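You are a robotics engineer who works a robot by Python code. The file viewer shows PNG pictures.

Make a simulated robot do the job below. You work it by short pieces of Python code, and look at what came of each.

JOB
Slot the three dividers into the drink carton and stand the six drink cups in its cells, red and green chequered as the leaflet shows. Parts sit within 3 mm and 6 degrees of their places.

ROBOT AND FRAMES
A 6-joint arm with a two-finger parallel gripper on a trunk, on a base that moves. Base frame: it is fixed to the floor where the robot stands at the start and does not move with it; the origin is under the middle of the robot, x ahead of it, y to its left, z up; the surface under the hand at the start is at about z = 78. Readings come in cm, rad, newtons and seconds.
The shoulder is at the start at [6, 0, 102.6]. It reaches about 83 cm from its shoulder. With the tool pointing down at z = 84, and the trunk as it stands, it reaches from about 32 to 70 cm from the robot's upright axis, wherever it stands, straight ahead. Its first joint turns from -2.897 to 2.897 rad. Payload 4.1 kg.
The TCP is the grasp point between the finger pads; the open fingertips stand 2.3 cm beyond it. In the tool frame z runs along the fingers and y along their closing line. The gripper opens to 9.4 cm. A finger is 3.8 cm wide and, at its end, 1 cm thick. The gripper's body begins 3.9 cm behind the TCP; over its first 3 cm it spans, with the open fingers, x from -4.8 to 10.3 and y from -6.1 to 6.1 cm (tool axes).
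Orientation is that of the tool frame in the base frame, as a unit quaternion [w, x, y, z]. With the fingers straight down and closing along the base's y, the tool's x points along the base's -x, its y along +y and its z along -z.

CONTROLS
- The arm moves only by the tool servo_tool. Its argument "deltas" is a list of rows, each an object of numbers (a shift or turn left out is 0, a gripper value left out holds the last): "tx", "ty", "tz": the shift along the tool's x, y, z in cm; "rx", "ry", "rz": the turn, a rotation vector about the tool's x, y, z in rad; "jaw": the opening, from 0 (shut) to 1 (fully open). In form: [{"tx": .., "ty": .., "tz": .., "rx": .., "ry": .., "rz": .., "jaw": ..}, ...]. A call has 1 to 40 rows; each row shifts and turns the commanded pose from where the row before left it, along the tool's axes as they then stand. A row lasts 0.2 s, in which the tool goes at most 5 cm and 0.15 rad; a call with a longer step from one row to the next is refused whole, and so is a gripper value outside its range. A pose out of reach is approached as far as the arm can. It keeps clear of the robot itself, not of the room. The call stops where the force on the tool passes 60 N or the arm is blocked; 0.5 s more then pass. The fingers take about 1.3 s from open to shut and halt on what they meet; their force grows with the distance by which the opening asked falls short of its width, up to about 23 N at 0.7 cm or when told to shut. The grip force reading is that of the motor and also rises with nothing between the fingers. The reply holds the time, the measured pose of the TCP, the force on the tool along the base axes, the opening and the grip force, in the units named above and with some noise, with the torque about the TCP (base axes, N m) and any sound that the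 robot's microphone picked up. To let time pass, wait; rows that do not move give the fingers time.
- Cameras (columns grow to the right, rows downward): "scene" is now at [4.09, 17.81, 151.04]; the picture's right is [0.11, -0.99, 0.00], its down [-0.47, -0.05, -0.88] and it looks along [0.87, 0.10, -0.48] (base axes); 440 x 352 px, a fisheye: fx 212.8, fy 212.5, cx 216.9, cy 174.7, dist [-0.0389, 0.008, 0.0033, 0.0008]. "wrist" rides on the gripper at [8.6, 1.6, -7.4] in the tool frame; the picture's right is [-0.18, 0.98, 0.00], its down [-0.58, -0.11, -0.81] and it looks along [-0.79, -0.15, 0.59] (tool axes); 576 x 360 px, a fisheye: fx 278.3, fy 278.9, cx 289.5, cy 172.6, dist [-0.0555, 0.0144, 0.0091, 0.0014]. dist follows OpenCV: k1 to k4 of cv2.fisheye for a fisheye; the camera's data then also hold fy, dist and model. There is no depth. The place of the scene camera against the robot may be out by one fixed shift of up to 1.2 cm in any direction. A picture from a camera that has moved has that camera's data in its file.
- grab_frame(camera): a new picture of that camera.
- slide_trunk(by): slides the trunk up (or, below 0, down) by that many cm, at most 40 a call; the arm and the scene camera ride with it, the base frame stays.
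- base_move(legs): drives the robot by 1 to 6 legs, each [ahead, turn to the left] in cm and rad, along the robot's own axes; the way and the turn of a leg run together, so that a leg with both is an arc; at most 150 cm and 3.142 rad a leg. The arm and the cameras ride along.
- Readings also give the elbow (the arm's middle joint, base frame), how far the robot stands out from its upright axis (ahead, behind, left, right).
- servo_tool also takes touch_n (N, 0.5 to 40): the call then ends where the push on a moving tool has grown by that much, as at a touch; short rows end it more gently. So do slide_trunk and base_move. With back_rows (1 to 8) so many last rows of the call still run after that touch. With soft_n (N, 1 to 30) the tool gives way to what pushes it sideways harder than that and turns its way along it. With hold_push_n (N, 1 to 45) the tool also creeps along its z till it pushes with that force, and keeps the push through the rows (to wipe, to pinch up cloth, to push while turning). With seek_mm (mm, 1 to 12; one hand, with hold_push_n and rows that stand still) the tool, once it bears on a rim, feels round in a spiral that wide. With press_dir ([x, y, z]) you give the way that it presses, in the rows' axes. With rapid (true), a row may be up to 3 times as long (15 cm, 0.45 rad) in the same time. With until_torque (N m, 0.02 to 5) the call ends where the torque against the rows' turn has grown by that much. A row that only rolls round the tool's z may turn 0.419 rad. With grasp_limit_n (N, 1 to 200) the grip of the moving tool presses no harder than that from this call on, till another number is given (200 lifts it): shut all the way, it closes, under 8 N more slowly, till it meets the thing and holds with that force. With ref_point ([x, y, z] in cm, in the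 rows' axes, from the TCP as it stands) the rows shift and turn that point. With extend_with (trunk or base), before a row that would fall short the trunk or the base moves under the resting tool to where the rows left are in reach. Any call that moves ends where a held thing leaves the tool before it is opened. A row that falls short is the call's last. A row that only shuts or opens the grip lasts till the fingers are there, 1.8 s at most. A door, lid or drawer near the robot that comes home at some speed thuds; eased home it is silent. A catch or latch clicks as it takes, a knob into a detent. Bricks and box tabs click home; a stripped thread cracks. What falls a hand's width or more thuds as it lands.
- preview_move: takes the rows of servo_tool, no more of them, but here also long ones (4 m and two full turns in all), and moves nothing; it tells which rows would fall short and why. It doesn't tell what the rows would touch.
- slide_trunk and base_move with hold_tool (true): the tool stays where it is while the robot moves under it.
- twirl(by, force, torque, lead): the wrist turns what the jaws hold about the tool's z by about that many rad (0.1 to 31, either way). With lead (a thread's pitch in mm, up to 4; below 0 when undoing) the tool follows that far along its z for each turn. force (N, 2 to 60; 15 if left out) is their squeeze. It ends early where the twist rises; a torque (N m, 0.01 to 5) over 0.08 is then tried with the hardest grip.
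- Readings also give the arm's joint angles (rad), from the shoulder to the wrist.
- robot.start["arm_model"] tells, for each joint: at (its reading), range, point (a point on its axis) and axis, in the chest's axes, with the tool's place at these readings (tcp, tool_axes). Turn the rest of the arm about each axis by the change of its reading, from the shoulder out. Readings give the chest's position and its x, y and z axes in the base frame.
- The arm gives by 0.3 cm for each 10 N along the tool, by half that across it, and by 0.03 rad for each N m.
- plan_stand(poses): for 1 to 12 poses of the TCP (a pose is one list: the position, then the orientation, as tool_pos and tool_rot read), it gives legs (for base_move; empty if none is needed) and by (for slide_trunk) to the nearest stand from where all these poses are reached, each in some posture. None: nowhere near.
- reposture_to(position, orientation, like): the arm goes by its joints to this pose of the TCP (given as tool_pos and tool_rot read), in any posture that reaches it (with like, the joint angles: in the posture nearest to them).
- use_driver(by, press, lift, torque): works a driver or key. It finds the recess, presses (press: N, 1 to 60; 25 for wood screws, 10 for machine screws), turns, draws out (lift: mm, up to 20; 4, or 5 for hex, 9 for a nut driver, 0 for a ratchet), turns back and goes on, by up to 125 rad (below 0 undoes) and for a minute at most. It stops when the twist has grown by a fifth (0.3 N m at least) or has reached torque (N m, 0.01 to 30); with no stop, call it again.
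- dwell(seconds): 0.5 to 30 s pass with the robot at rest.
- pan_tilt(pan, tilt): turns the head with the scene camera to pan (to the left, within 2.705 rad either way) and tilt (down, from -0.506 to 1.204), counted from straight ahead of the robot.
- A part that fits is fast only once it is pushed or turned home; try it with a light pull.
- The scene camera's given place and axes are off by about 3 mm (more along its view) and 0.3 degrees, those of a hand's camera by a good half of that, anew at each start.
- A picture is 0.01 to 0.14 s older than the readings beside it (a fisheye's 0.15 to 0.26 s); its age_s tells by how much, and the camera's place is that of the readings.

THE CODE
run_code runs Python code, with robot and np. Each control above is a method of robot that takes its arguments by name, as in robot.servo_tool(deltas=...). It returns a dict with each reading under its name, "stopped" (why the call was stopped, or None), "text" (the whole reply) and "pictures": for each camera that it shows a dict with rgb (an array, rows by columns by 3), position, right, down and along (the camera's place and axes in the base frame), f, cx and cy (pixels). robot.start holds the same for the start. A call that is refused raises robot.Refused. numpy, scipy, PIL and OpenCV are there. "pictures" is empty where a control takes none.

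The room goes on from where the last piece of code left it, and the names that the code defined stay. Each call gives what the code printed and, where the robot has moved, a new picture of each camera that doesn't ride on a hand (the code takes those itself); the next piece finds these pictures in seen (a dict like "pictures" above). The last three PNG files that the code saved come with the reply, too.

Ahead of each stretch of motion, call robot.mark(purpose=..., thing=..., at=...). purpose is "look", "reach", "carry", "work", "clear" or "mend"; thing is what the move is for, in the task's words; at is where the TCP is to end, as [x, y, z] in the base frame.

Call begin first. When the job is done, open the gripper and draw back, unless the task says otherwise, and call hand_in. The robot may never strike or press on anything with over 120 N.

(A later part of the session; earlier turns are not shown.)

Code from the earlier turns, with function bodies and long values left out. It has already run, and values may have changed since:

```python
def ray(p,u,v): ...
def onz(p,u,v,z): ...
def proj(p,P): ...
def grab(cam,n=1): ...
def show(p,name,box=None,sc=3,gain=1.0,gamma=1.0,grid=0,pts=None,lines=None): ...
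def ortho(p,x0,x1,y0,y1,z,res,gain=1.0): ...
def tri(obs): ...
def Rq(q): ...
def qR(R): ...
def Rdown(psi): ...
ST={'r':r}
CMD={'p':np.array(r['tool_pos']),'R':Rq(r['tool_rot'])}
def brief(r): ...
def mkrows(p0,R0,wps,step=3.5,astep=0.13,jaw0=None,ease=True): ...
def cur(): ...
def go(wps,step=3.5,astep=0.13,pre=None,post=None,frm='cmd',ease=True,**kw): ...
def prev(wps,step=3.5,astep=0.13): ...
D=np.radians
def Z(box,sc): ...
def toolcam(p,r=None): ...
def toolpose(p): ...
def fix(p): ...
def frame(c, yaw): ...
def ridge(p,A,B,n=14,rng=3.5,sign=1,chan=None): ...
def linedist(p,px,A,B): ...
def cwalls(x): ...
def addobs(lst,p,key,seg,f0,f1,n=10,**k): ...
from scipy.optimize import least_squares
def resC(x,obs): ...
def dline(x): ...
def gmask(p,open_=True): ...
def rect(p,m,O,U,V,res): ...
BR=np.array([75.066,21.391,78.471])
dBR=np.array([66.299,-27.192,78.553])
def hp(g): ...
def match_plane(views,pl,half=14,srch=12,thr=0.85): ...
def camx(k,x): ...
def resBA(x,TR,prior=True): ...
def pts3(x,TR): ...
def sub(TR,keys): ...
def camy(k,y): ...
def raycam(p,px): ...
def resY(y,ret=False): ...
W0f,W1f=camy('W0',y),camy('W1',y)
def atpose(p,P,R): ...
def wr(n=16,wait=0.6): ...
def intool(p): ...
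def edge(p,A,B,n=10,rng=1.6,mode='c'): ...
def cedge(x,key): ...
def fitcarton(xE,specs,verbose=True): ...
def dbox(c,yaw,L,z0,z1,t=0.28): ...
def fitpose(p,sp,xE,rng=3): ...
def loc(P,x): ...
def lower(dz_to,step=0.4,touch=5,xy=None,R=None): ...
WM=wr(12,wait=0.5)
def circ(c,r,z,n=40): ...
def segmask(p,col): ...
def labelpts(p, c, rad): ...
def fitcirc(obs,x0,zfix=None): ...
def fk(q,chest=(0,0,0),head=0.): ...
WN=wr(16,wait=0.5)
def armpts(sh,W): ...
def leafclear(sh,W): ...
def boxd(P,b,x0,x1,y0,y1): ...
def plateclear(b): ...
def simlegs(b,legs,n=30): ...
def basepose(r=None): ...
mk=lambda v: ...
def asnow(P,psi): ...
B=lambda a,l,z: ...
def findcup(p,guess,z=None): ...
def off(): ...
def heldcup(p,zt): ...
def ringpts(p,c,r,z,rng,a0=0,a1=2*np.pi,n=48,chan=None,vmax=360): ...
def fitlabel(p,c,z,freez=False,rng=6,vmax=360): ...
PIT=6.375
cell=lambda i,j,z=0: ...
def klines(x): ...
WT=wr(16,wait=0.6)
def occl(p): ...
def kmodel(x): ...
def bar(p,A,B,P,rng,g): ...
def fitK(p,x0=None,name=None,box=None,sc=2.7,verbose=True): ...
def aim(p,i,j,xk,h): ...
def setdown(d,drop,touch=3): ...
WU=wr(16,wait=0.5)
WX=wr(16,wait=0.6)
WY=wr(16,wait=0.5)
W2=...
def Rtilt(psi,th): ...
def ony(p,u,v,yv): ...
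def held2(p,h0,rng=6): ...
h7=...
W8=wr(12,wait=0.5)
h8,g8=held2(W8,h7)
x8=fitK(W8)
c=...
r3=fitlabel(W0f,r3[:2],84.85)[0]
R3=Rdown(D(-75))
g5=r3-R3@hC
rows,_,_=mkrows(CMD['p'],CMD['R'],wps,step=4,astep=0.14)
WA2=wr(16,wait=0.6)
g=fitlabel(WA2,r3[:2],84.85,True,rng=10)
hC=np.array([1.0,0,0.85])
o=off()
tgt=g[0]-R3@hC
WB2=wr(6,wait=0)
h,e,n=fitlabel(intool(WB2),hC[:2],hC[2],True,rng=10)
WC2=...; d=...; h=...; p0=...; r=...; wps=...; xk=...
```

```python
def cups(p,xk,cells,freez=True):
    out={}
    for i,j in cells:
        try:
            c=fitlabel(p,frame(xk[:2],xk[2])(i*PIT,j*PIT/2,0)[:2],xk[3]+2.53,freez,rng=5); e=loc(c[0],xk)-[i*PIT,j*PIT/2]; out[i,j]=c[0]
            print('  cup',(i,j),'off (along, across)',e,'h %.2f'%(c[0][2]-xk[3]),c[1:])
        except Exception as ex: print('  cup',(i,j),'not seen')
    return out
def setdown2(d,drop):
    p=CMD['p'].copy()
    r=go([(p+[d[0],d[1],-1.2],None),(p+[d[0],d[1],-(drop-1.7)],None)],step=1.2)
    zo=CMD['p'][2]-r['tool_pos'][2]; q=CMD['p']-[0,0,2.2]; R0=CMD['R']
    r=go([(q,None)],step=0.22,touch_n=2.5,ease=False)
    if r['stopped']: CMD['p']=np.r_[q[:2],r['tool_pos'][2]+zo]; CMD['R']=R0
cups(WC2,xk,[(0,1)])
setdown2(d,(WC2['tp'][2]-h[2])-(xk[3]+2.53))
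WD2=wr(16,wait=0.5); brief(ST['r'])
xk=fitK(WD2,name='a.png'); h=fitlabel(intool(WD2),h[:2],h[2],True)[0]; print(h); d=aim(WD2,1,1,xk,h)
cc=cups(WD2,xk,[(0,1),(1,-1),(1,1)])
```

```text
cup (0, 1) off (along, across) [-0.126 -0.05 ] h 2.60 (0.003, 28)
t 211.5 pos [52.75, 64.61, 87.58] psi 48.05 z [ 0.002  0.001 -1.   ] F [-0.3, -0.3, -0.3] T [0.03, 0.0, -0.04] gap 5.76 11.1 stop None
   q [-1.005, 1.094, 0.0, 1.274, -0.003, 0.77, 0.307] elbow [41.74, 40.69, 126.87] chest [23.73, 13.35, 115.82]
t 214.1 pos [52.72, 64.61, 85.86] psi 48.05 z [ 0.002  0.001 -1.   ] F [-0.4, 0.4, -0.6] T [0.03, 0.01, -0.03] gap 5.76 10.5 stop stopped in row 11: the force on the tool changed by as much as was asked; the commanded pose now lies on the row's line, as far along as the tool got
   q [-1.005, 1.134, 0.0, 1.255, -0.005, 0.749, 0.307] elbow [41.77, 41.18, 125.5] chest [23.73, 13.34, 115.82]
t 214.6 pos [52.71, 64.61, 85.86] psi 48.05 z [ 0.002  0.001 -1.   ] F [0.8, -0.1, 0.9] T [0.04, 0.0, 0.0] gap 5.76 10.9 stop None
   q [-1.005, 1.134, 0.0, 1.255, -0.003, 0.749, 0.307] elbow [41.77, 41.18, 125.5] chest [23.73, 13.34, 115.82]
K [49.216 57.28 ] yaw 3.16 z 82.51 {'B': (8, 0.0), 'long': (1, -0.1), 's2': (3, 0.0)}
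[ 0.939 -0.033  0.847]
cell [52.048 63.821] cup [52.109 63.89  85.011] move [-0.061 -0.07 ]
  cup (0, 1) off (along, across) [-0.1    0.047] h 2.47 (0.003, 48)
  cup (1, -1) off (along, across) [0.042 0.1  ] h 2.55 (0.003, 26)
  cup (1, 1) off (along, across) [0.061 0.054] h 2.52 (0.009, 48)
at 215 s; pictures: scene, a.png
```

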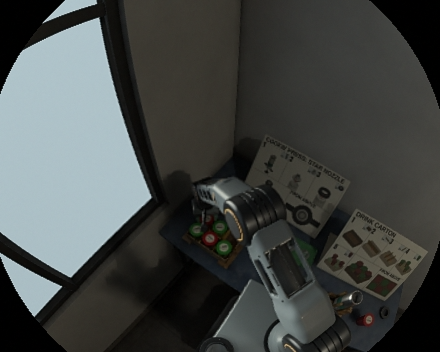

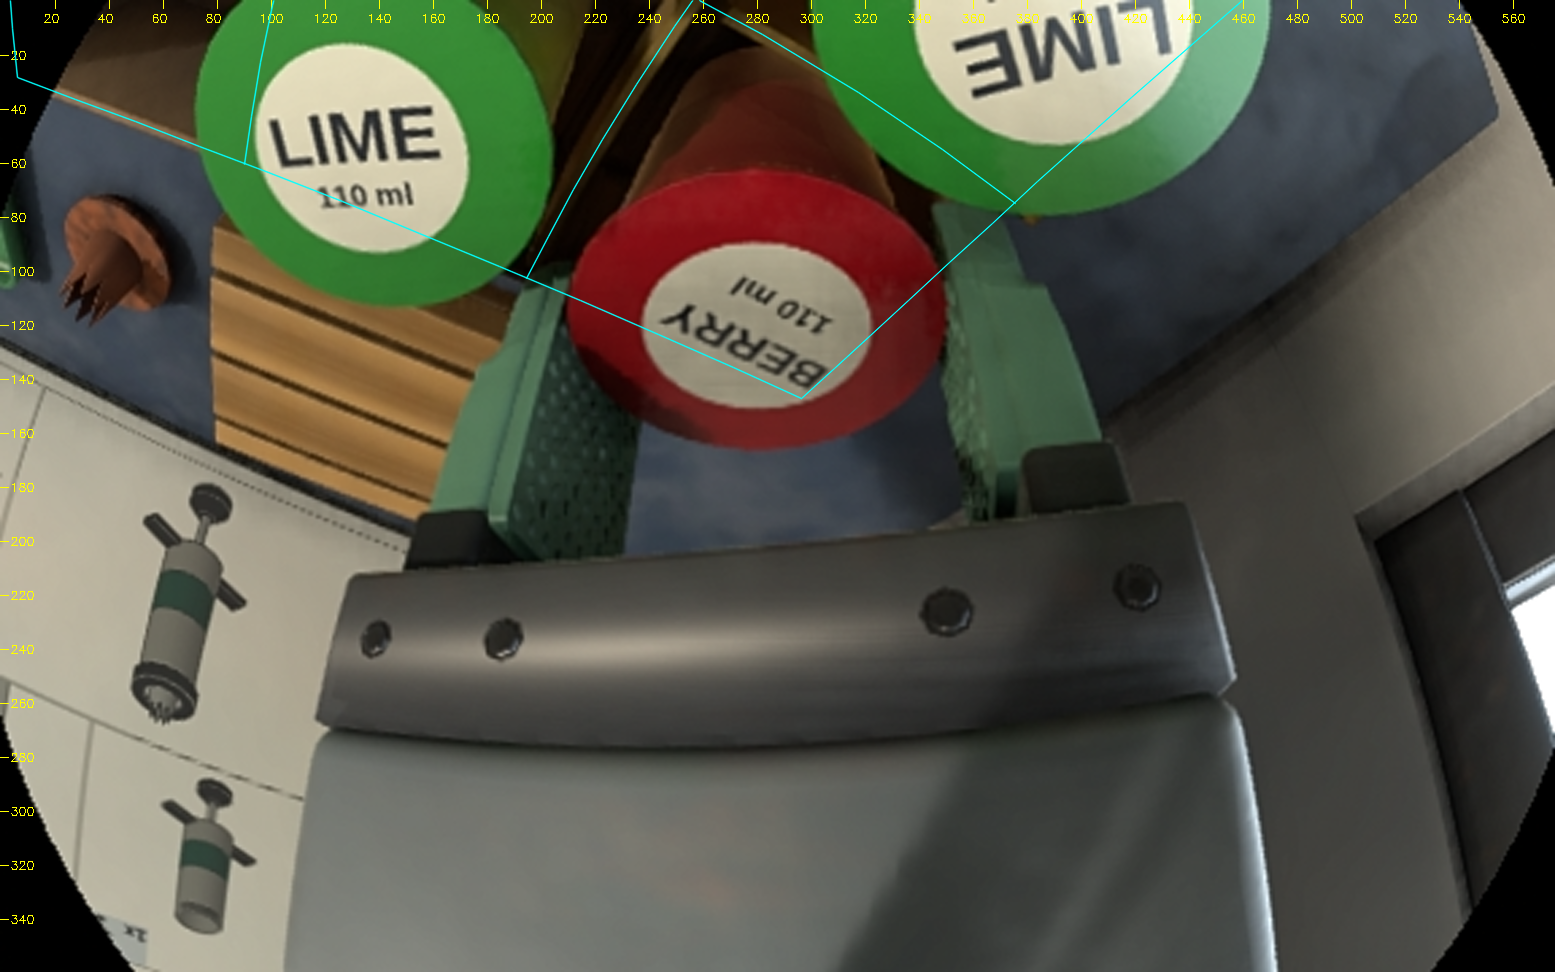

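```python
robot.mark(purpose='clear',thing='red drink cup',at=[52.7,64.6,92])
r=robot.servo_tool(deltas=[dict(jaw=0.7)]); ST['r']=r; brief(r)
p0=CMD['p'].copy(); R6=Rdown(D(-41.85)); r2=np.array([52.25,-17.3,84.8]); g6=r2-R6@hC
robot.mark(purpose='reach',thing='red drink cup',at=list(g6))
wps=[(p0+[0,0,3.5],None),(p0+[1.5,-2,10],Rdown(D(45)),0.8),([63,42,103],Rdown(D(25)),0.8),([68,16,107],Rdown(D(0)),0.8),([65,-8,106.5],Rdown(D(-28)),0.8),(g6+[3,-0.5,15],Rdown(D(-40)),0.8),(g6+[0,0,6.5],R6,0.8)]
rows,_,_=mkrows(CMD['p'],CMD['R'],wps,step=4,astep=0.14); print(len(rows),robot.preview_move(deltas=rows)['text'])
r=go(wps,step=4,astep=0.14)
WE2=wr(16,wait=0.6); brief(ST['r'])
g=fitlabel(WE2,r2[:2],84.8,True,rng=10); print(g,off())
show(WE2,'a.png',sc=2.4,gain=1.4,grid=20,lines=circ(g[0],2.9,g[0][2]))
```

```text
t 215.4 pos [52.71, 64.63, 85.84] psi 48.05 z [ 0.002  0.001 -1.   ] F [-0.9, -0.3, -0.4] T [0.05, 0.02, 0.04] gap 6.56 0.0 stop None
   q [-1.005, 1.134, 0.0, 1.253, -0.003, 0.75, 0.307] elbow [41.77, 41.18, 125.5] chest [23.72, 13.34, 115.82]
29 every row is in reach
t 221.6 pos [53.11, -17.85, 92.09] psi -41.58 z [-0.002  0.001 -1.   ] F [0.2, 0.5, -0.9] T [0.02, 0.01, 0.01] gap 7.54 0.0 stop None
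   q [1.077, 0.644, 0.0, 2.046, 0.0, 0.454, -0.213] elbow [42.54, -3.58, 138.73] chest [23.73, 13.32, 115.82]
t 222.2 pos [53.13, -17.84, 92.12] psi -41.47 z [-0.002  0.001 -1.   ] F [-0.8, 0.0, 0.3] T [-0.02, -0.02, 0.03] gap 7.54 0.0 stop None
   q [1.075, 0.642, 0.0, 2.047, -0.002, 0.454, -0.211] elbow [42.41, -3.39, 138.51] chest [23.73, 13.31, 115.82]
(array([ 52.241, -17.503,  84.707]), 0.007, 48) [-0.135 -0.127  0.03 ]
at 222 s; pictures: scene, a.png
```

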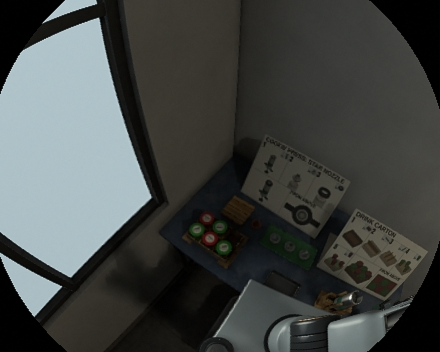

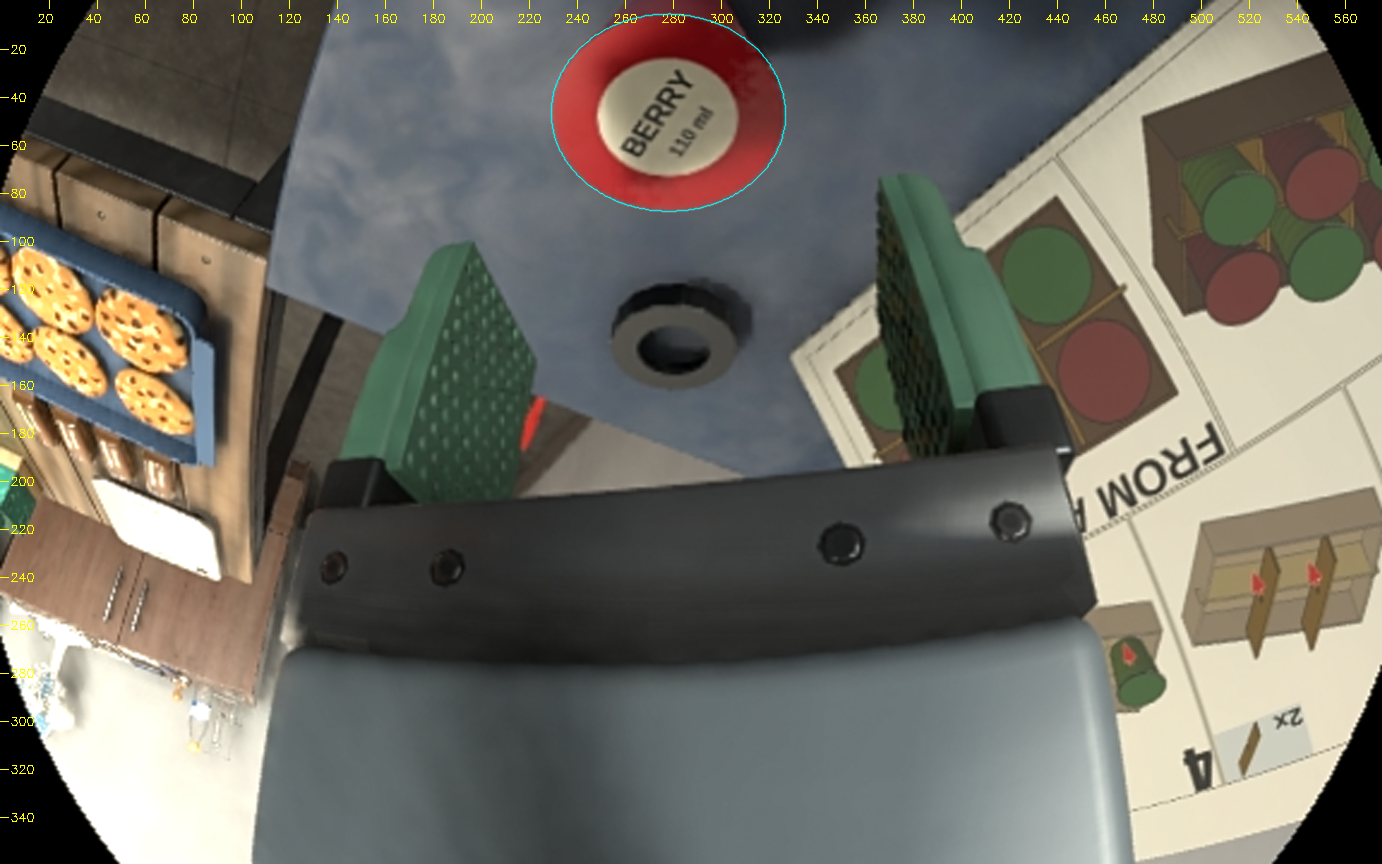

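```python
o=off(); tgt=g[0]-R6@np.array([1.05,0,0.85])
r=go([(tgt+o+[0,0,3.5],None),(tgt+o,None)],step=1.6)
r=robot.servo_tool(deltas=[dict(jaw=0)],grasp_limit_n=12); ST['r']=r; brief(r)
WF2=wr(6,wait=0); h,e,n=fitlabel(intool(WF2),hC[:2],hC[2],True,rng=10); print('held',h,e,n)
if 5.4<r['finger_gap']<6 and e<0.03 and 0.75<h[0]<1.35:
    c6=cell(-1,1,85.1)-R6@h; p0=CMD['p'].copy()
    robot.mark(purpose='carry',thing='red drink cup',at=list(c6))
    wps=[(p0+[0,0,3],None),(p0+[2,-0.3,13],None),([62,-12,107.5],None),([67,4,109],None),([66,24,106],None),([59,42,100],None),(c6+[0.7,-1,11],None),(c6+[0,0,8.5],None),(c6+[0,0,4.8],None)]
    r=go(wps,step=3.6)
    WG2=wr(16,wait=0.6); brief(ST['r'])
    xk=fitK(WG2,name='a.png'); h=fitlabel(intool(WG2),h[:2],h[2],True)[0]; print(h); d=aim(WG2,-1,1,xk,h)
    cups(WG2,xk,[(0,1),(-1,-1)])
else: show(WF2,'a.png',sc=2.4,gain=1.6,grid=20)
```

```text
t 223.8 pos [53.0, -18.26, 85.75] psi -41.47 z [-0.002  0.001 -1.   ] F [-0.8, -0.4, -0.4] T [-0.02, 0.0, -0.02] gap 7.54 0.0 stop None
   q [1.082, 0.834, 0.0, 1.977, -0.002, 0.332, -0.218] elbow [44.48, -6.69, 134.17] chest [23.73, 13.31, 115.82]
t 225.2 pos [52.99, -18.27, 85.74] psi -41.47 z [-0.002  0.001 -1.   ] F [-0.1, 0.1, 0.5] T [0.0, 0.04, 0.02] gap 5.73 10.9 stop None
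   q [1.084, 0.834, 0.0, 1.977, -0.002, 0.332, -0.216] elbow [44.48, -6.69, 134.17] chest [23.73, 13.31, 115.82]
held [ 1.107 -0.028  0.937] 0.008 48
t 231.5 pos [53.55, 50.32, 90.85] psi -41.47 z [-0.002  0.001 -1.   ] F [-0.2, 0.0, -1.1] T [0.0, -0.03, 0.0] gap 5.74 10.4 stop None
   q [-0.852, 0.745, 0.0, 1.887, 0.002, 0.51, 1.714] elbow [42.75, 34.21, 136.22] chest [23.73, 13.33, 115.82]
t 232.1 pos [53.54, 50.35, 90.88] psi -41.47 z [ 0.  0. -1.] F [0.0, 0.0, -0.6] T [-0.02, -0.01, -0.01] gap 5.74 10.9 stop None
   q [-0.853, 0.745, 0.0, 1.887, 0.002, 0.511, 1.714] elbow [42.75, 34.21, 136.22] chest [23.73, 13.34, 115.82]
K [49.302 57.036] yaw 3.15 z 82.51 {'R': (1, -0.0), 'B': (3, 0.0), 'long': (2, -0.1)}
[ 1.098 -0.025  0.93 ]
cell [52.835 50.846] cup [52.701 51.058 89.95 ] move [ 0.134 -0.212]
  cup (0, 1) off (along, across) [-0.085 -0.057] h 2.64 (0.002, 9)
  cup (-1, -1) off (along, across) [-0.057  0.035] h 2.43 (0.004, 29)
at 232 s; pictures: scene, a.png
```

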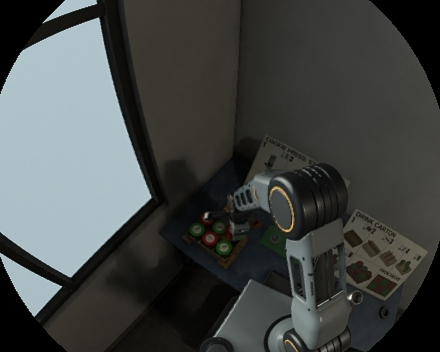

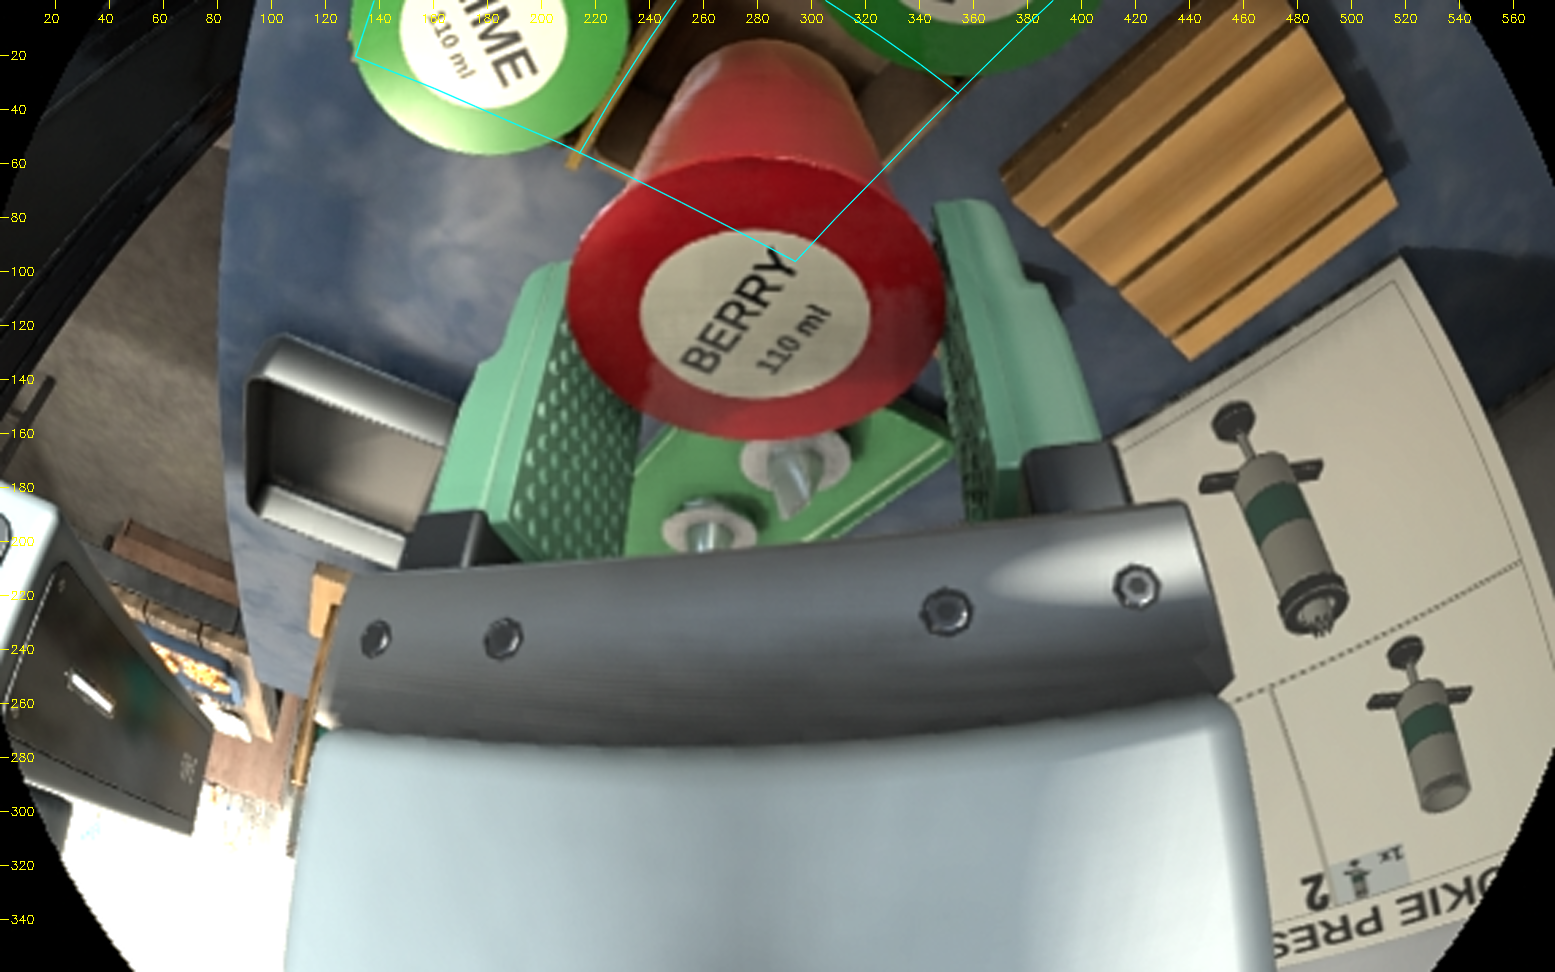

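```python
setdown2(np.array([0.12,-0.23]),(WG2['tp'][2]-h[2])-(xk[3]+2.53))
WH2=wr(16,wait=0.5); brief(ST['r'])
xk=fitK(WH2,x0=xk,name='a.png'); h=fitlabel(intool(WH2),h[:2],h[2],True)[0]; print(h); d=aim(WH2,-1,1,xk,h)
cc=cups(WH2,xk,[(0,1),(-1,-1),(-1,1)])
print('red from greens',loc(cc[-1,1],xk)-loc(cc[0,1],xk)+[PIT,0],loc(cc[-1,1],xk)-loc(cc[-1,-1],xk)-[0,PIT])
```

```text
t 233.2 pos [53.7, 50.03, 87.72] psi -41.47 z [ 0.  0. -1.] F [0.1, -0.3, -1.7] T [-0.04, -0.01, 0.02] gap 5.74 10.8 stop None
   q [-0.846, 0.829, 0.0, 1.866, 0.002, 0.447, 1.707] elbow [43.75, 35.4, 134.02] chest [23.73, 13.34, 115.82]
t 235.8 pos [53.7, 50.16, 86.0] psi -41.47 z [ 0.  0. -1.] F [0.0, 0.4, -0.9] T [0.02, -0.04, -0.04] gap 5.74 10.7 stop stopped in row 11: the force on the tool changed by as much as was asked; the commanded pose now lies on the row's line, as far along as the tool got
   q [-0.846, 0.876, 0.0, 1.847, 0.002, 0.419, 1.709] elbow [44.02, 36.06, 133.07] chest [23.73, 13.34, 115.82]
t 236.3 pos [53.71, 50.17, 86.01] psi -41.47 z [ 0.  0. -1.] F [0.6, -0.4, -1.2] T [-0.02, -0.01, 0.02] gap 5.74 10.9 stop None
   q [-0.846, 0.876, 0.0, 1.847, 0.002, 0.421, 1.707] elbow [44.02, 36.06, 133.07] chest [23.73, 13.34, 115.82]
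K [  60.067 -138.827] yaw 3.15 z 82.51 {}
[ 1.101 -0.025  0.925]
cell [  63.6   -145.017] cup [52.869 50.881 85.085] move [  10.731 -195.898]
  cup (0, 1) off (along, across) [196.725  -5.481] h 10.84 (0.004, 1)
  cup (-1, -1) off (along, across) [183.349   1.798] h 10.29 (1.347, 18)
  cup (-1, 1) off (along, across) [202.764  -2.277] h 10.84 (0.002, 19)
red from greens [6.039 3.204] [19.415 -4.075]
at 236 s; pictures: scene, a.png
```

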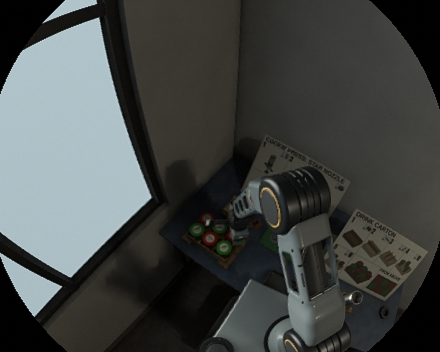

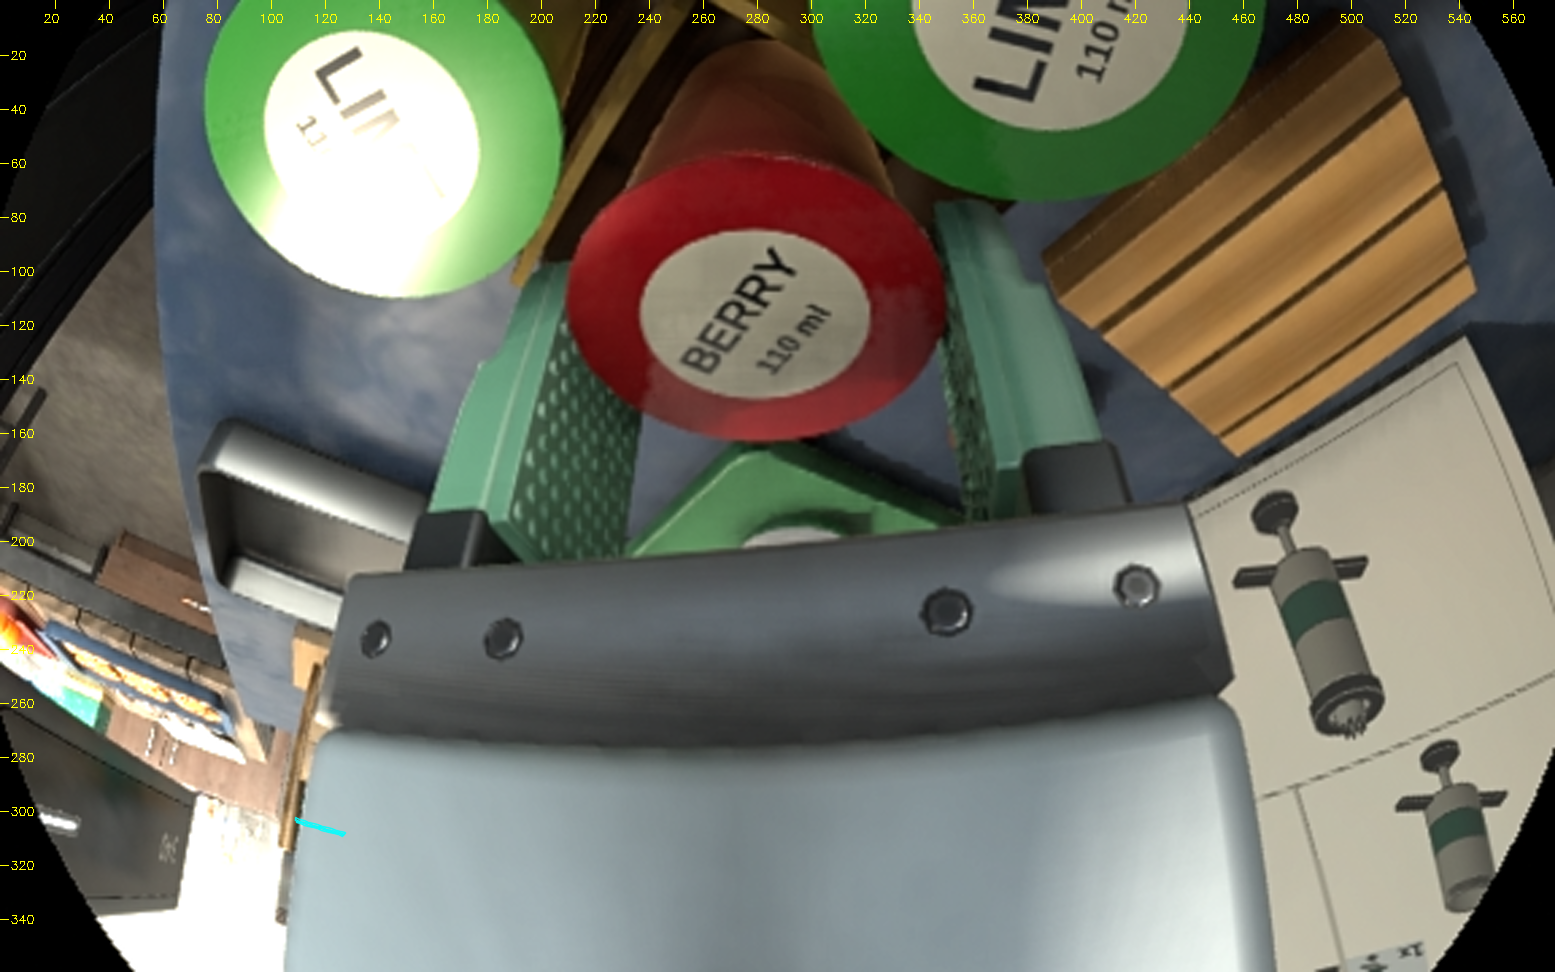

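```python
xk=np.array([49.3,57.05,D(3.15),82.52])
cc=cups(WH2,xk,[(0,1),(-1,-1),(-1,1)])
print('red from greens',loc(cc[-1,1],xk)-loc(cc[0,1],xk)+[PIT,0],loc(cc[-1,1],xk)-loc(cc[-1,-1],xk)-[0,PIT])
cc=cups(WH2,xk,[(0,1),(-1,-1),(-1,1)],freez=False)
```

```text
cup (0, 1) off (along, across) [-0.038 -0.019] h 2.56 (0.002, 24)
  cup (-1, -1) off (along, across) [0.009 0.032] h 2.47 (0.025, 47)
  cup (-1, 1) off (along, across) [0.017 0.038] h 2.56 (0.007, 48)
red from greens [0.054 0.057] [0.008 0.006]
  cup (0, 1) off (along, across) [-0.042 -0.002] h 2.53 (0.004, 24)
  cup (-1, -1) off (along, across) [0.051 0.049] h 2.53 (0.031, 47)
  cup (-1, 1) off (along, across) [-0.009  0.053] h 2.53 (0.007, 48)
at 236 s; pictures: none, as the robot has not moved
```

```python
robot.mark(purpose='clear',thing='red drink cup',at=[44,48.5,105])
r=robot.servo_tool(deltas=[dict(jaw=0.7)]); ST['r']=r; brief(r)
p0=CMD['p'].copy()
r=go([(p0+[0,0,4],None),(p0+[-1,0,9],Rdown(D(-28)),1.0),([44,48.5,105],Rdown(D(48)),1.0)],step=3,astep=0.14)
WZZ=wr(24,wait=0.8); brief(ST['r'])
xk=fitK(WZZ,name='b.png',box=(170,0,420,200),sc=5.5)
cc=cups(WZZ,xk,[(i,j) for j in(1,-1) for i in(1,0,-1)]); cc2=cups(WZZ,xk,[(i,j) for j in(1,-1) for i in(1,0,-1)],freez=False)
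show(WZZ,'a.png',sc=2.7,gain=1.4,grid=20)
SF=grab('scene',12); show(SF,'c.png',(150,110,440,352),sc=5,gain=2,grid=20)
```

```text
t 237.2 pos [53.71, 50.19, 86.0] psi -41.47 z [ 0.  0. -1.] F [0.6, -0.5, -0.2] T [0.01, 0.0, -0.03] gap 6.56 0.0 stop None
   q [-0.846, 0.876, 0.0, 1.845, 0.002, 0.421, 1.709] elbow [44.12, 36.16, 132.99] chest [23.73, 13.33, 115.82]
t 240.3 pos [44.01, 48.53, 105.15] psi 48.16 z [ 0.005  0.002 -1.   ] F [1.1, -0.5, 0.4] T [-0.01, -0.02, 0.02] gap 9.41 0.1 stop None
   q [-1.042, 0.264, 0.0, 2.124, -0.003, 0.75, 0.344] elbow [33.93, 24.8, 145.15] chest [23.72, 13.33, 115.82]
t 241.1 pos [44.05, 48.54, 105.13] psi 47.80 z [ 0.  0. -1.] F [-0.1, 0.9, 0.5] T [-0.02, 0.02, -0.01] gap 9.41 0.1 stop None
   q [-1.04, 0.265, 0.0, 2.124, -0.003, 0.75, 0.346] elbow [33.93, 24.8, 145.15] chest [23.72, 13.33, 115.82]
K [49.229 57.18 ] yaw 3.14 z 82.50 {'R': (2, 0.1), 'F': (23, -0.0), 's1': (1, -0.3)}
  cup (1, 1) off (along, across) [0.014 0.082] h 2.52 (0.019, 48)
  cup (0, 1) off (along, across) [-0.133  0.013] h 2.49 (0.015, 48)
  cup (-1, 1) off (along, across) [-0.103  0.024] h 2.54 (0.012, 48)
  cup (1, -1) off (along, across) [0.062 0.084] h 2.51 (0.061, 41)
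  cup (0, -1) off (along, across) [-0.029  0.028] h 2.56 (0.01, 48)
  cup (-1, -1) off (along, across) [-0.064  0.012] h 2.53 (0.009, 48)
  cup (1, 1) off (along, across) [0.01  0.079] h 2.53 (0.018, 48)
  cup (0, 1) off (along, across) [-0.152 -0.01 ] h 2.53 (0.016, 48)
  cup (-1, 1) off (along, across) [-0.1    0.031] h 2.53 (0.012, 48)
  cup (1, -1) off (along, across) [0.05  0.078] h 2.53 (0.042, 40)
  cup (0, -1) off (along, across) [-0.015  0.036] h 2.53 (0.01, 48)
  cup (-1, -1) off (along, across) [-0.065  0.009] h 2.53 (0.009, 48)
at 241 s; pictures: scene, b.png, a.png, c.png
```

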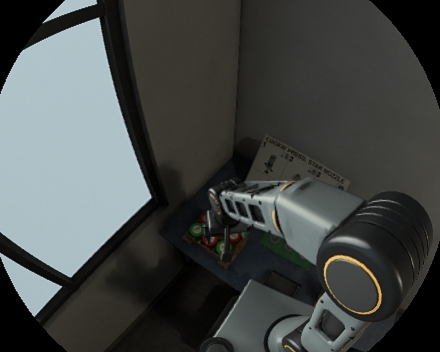

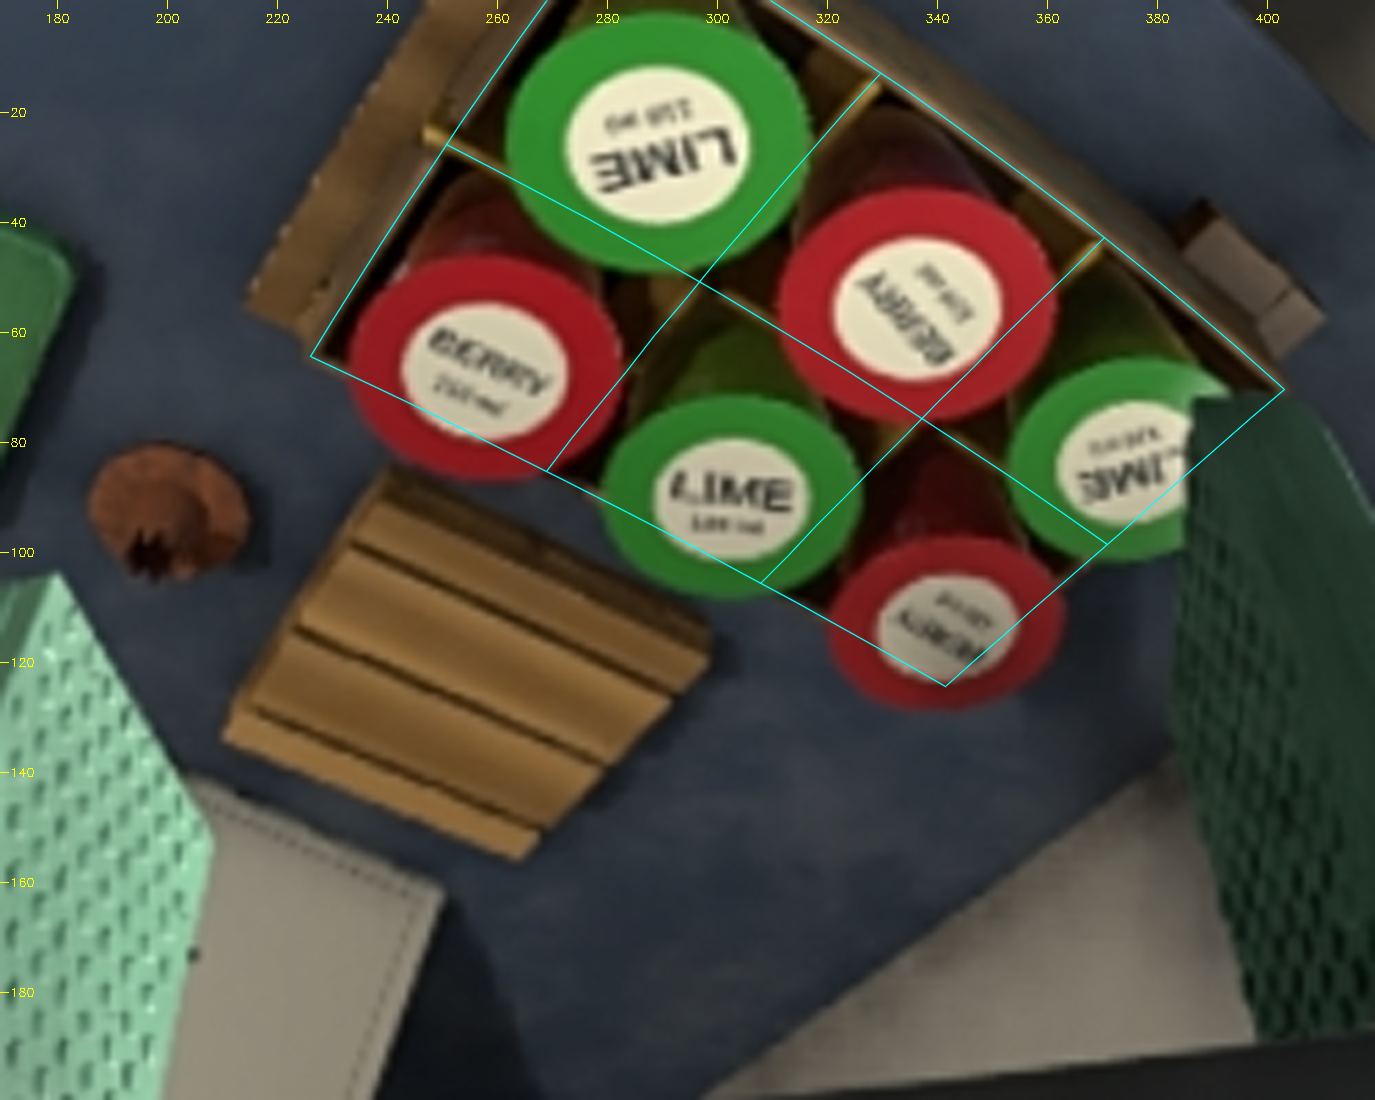

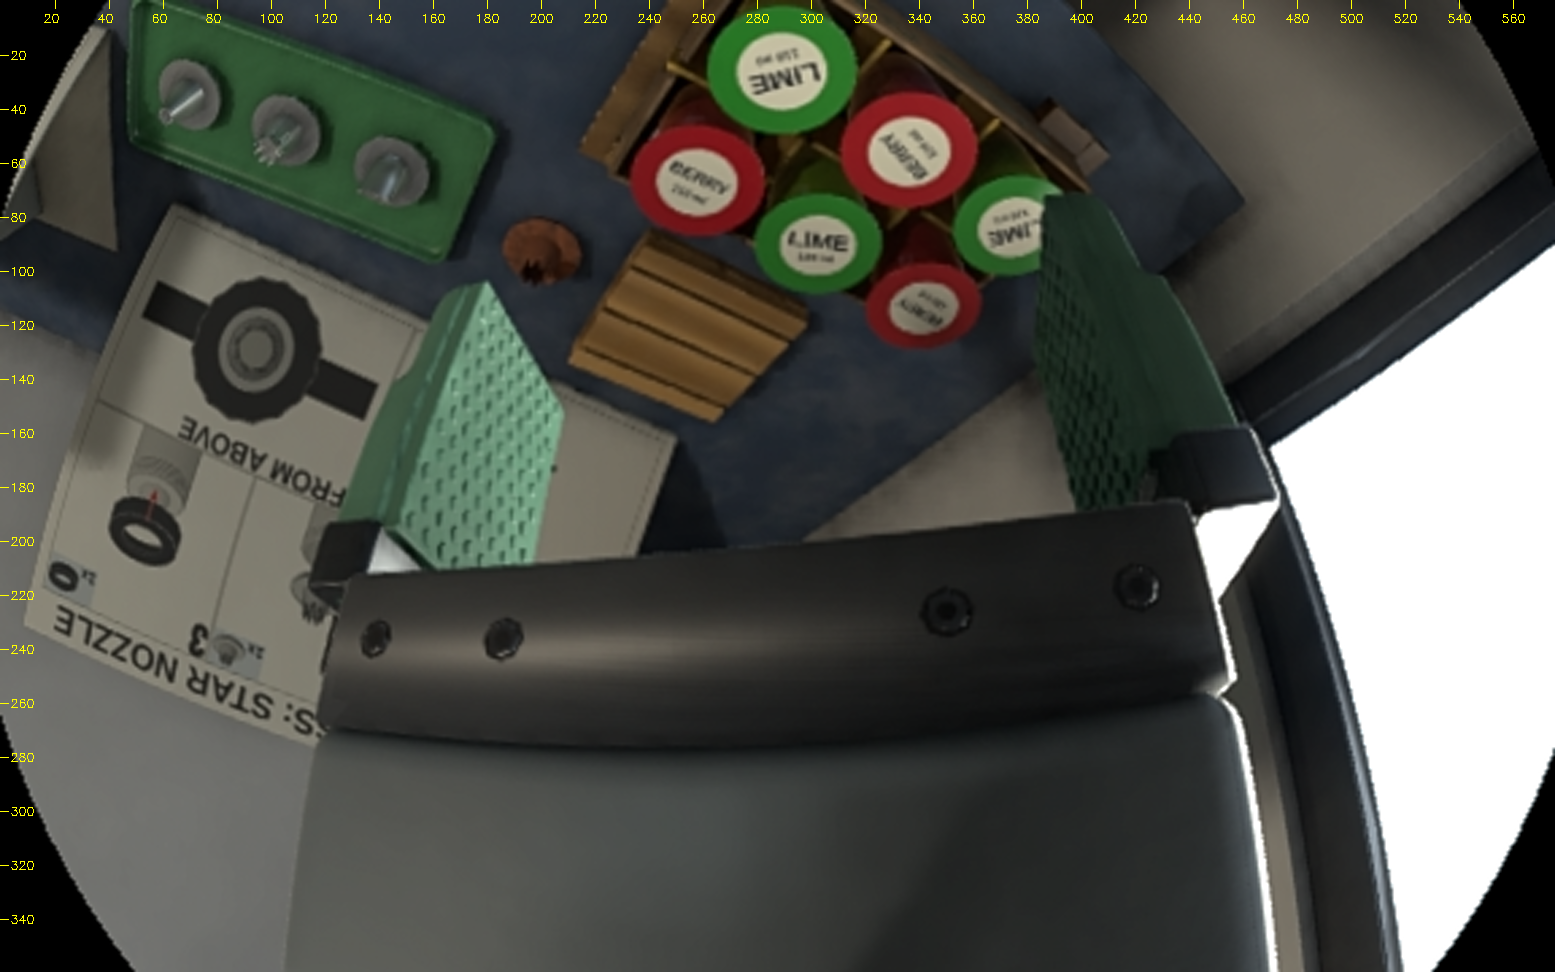

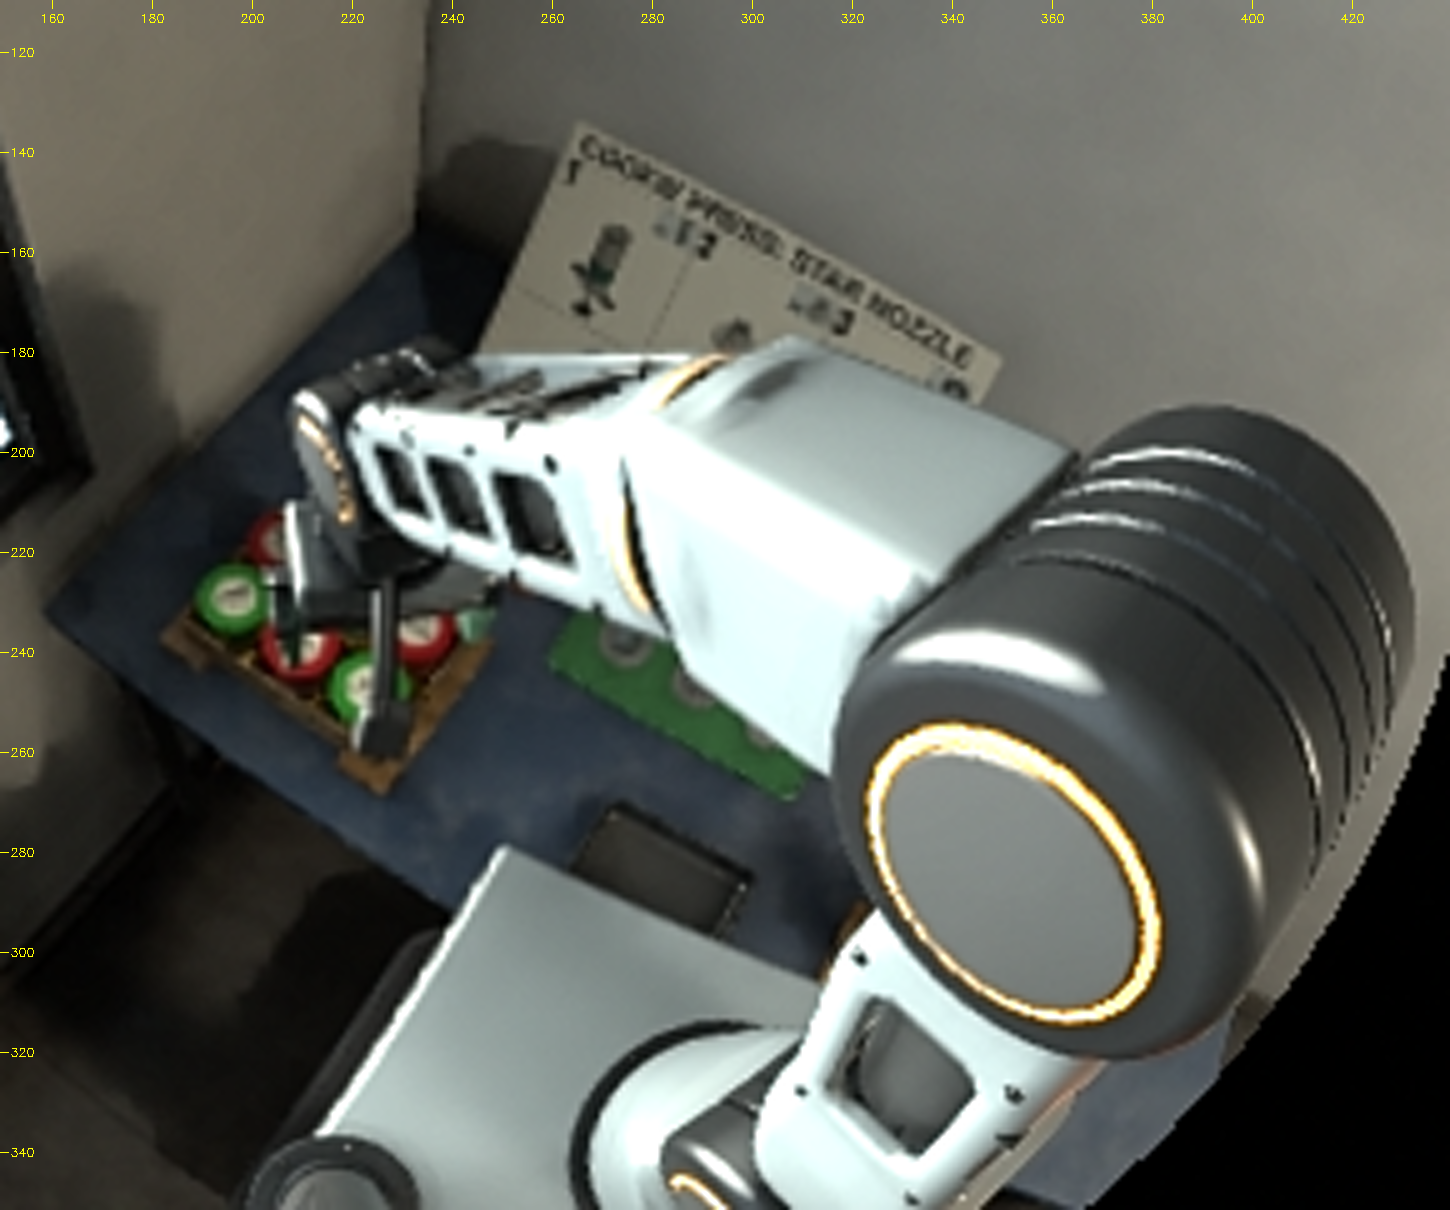

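```python
V=[(p,fitK(p,verbose=False)) for p in (WN,WT,WU,WX,WY,W2,WM)]
for key in('long','s1','s2'):
    ob=[]
    for p,x in V:
        m=occl(p); g_=p['rgb'][...,0].astype(np.float32); A,B=kmodel(x)[key]; Ln=np.linalg.norm(B-A)
        for s in np.arange(0.8,Ln-0.7,0.45):
            if min(s%PIT,PIT-s%PIT)<0.8: continue
            P=A+(B-A)*s/Ln; q=proj(p,P)
            if not(6<q[0]<569 and 5<q[1]<354) or m[int(q[1]),int(q[0])]: continue
            px=bar(p,A,B,P,3,g_)
            if px is not None: ob.append((p,A,B,px))
    def f(v):
        o=[]
        for p,A,B,px in ob:
            e=np.cross((B-A)/np.linalg.norm(B-A),[0,0,1]); o.append(linedist(p,px,A+e*v[0]+[0,0,v[2]],B+e*v[1]+[0,0,v[2]]))
        return o
    s=least_squares(f,[0,0,0],loss='soft_l1',f_scale=0.4); print(key,'side offsets of the ends, height over rim (cm)',s.x+[0,0,0.03],len(ob))
print('drink leaflet corner now',onz(WE2,328.5,148,78.45),'before',dBR)
print('cookie leaflet corner now',onz(WZZ,64,75.5,78.4),'before',BR)
```

```text
long side offsets of the ends, height over rim (cm) [ 0.005  0.023 -0.003] 81
s1 side offsets of the ends, height over rim (cm) [-0.054 -0.041  0.043] 55
s2 side offsets of the ends, height over rim (cm) [-0.007  0.005  0.01 ] 75
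drink leaflet corner now [ 66.186 -26.907  78.45 ] before [ 66.299 -27.192  78.553]
cookie leaflet corner now [75.056 21.985 78.4  ] before [75.066 21.391 78.471]
at 241 s; pictures: none, as the robot has not moved
```

Request:
hand_in()

```text
Handed in.
```

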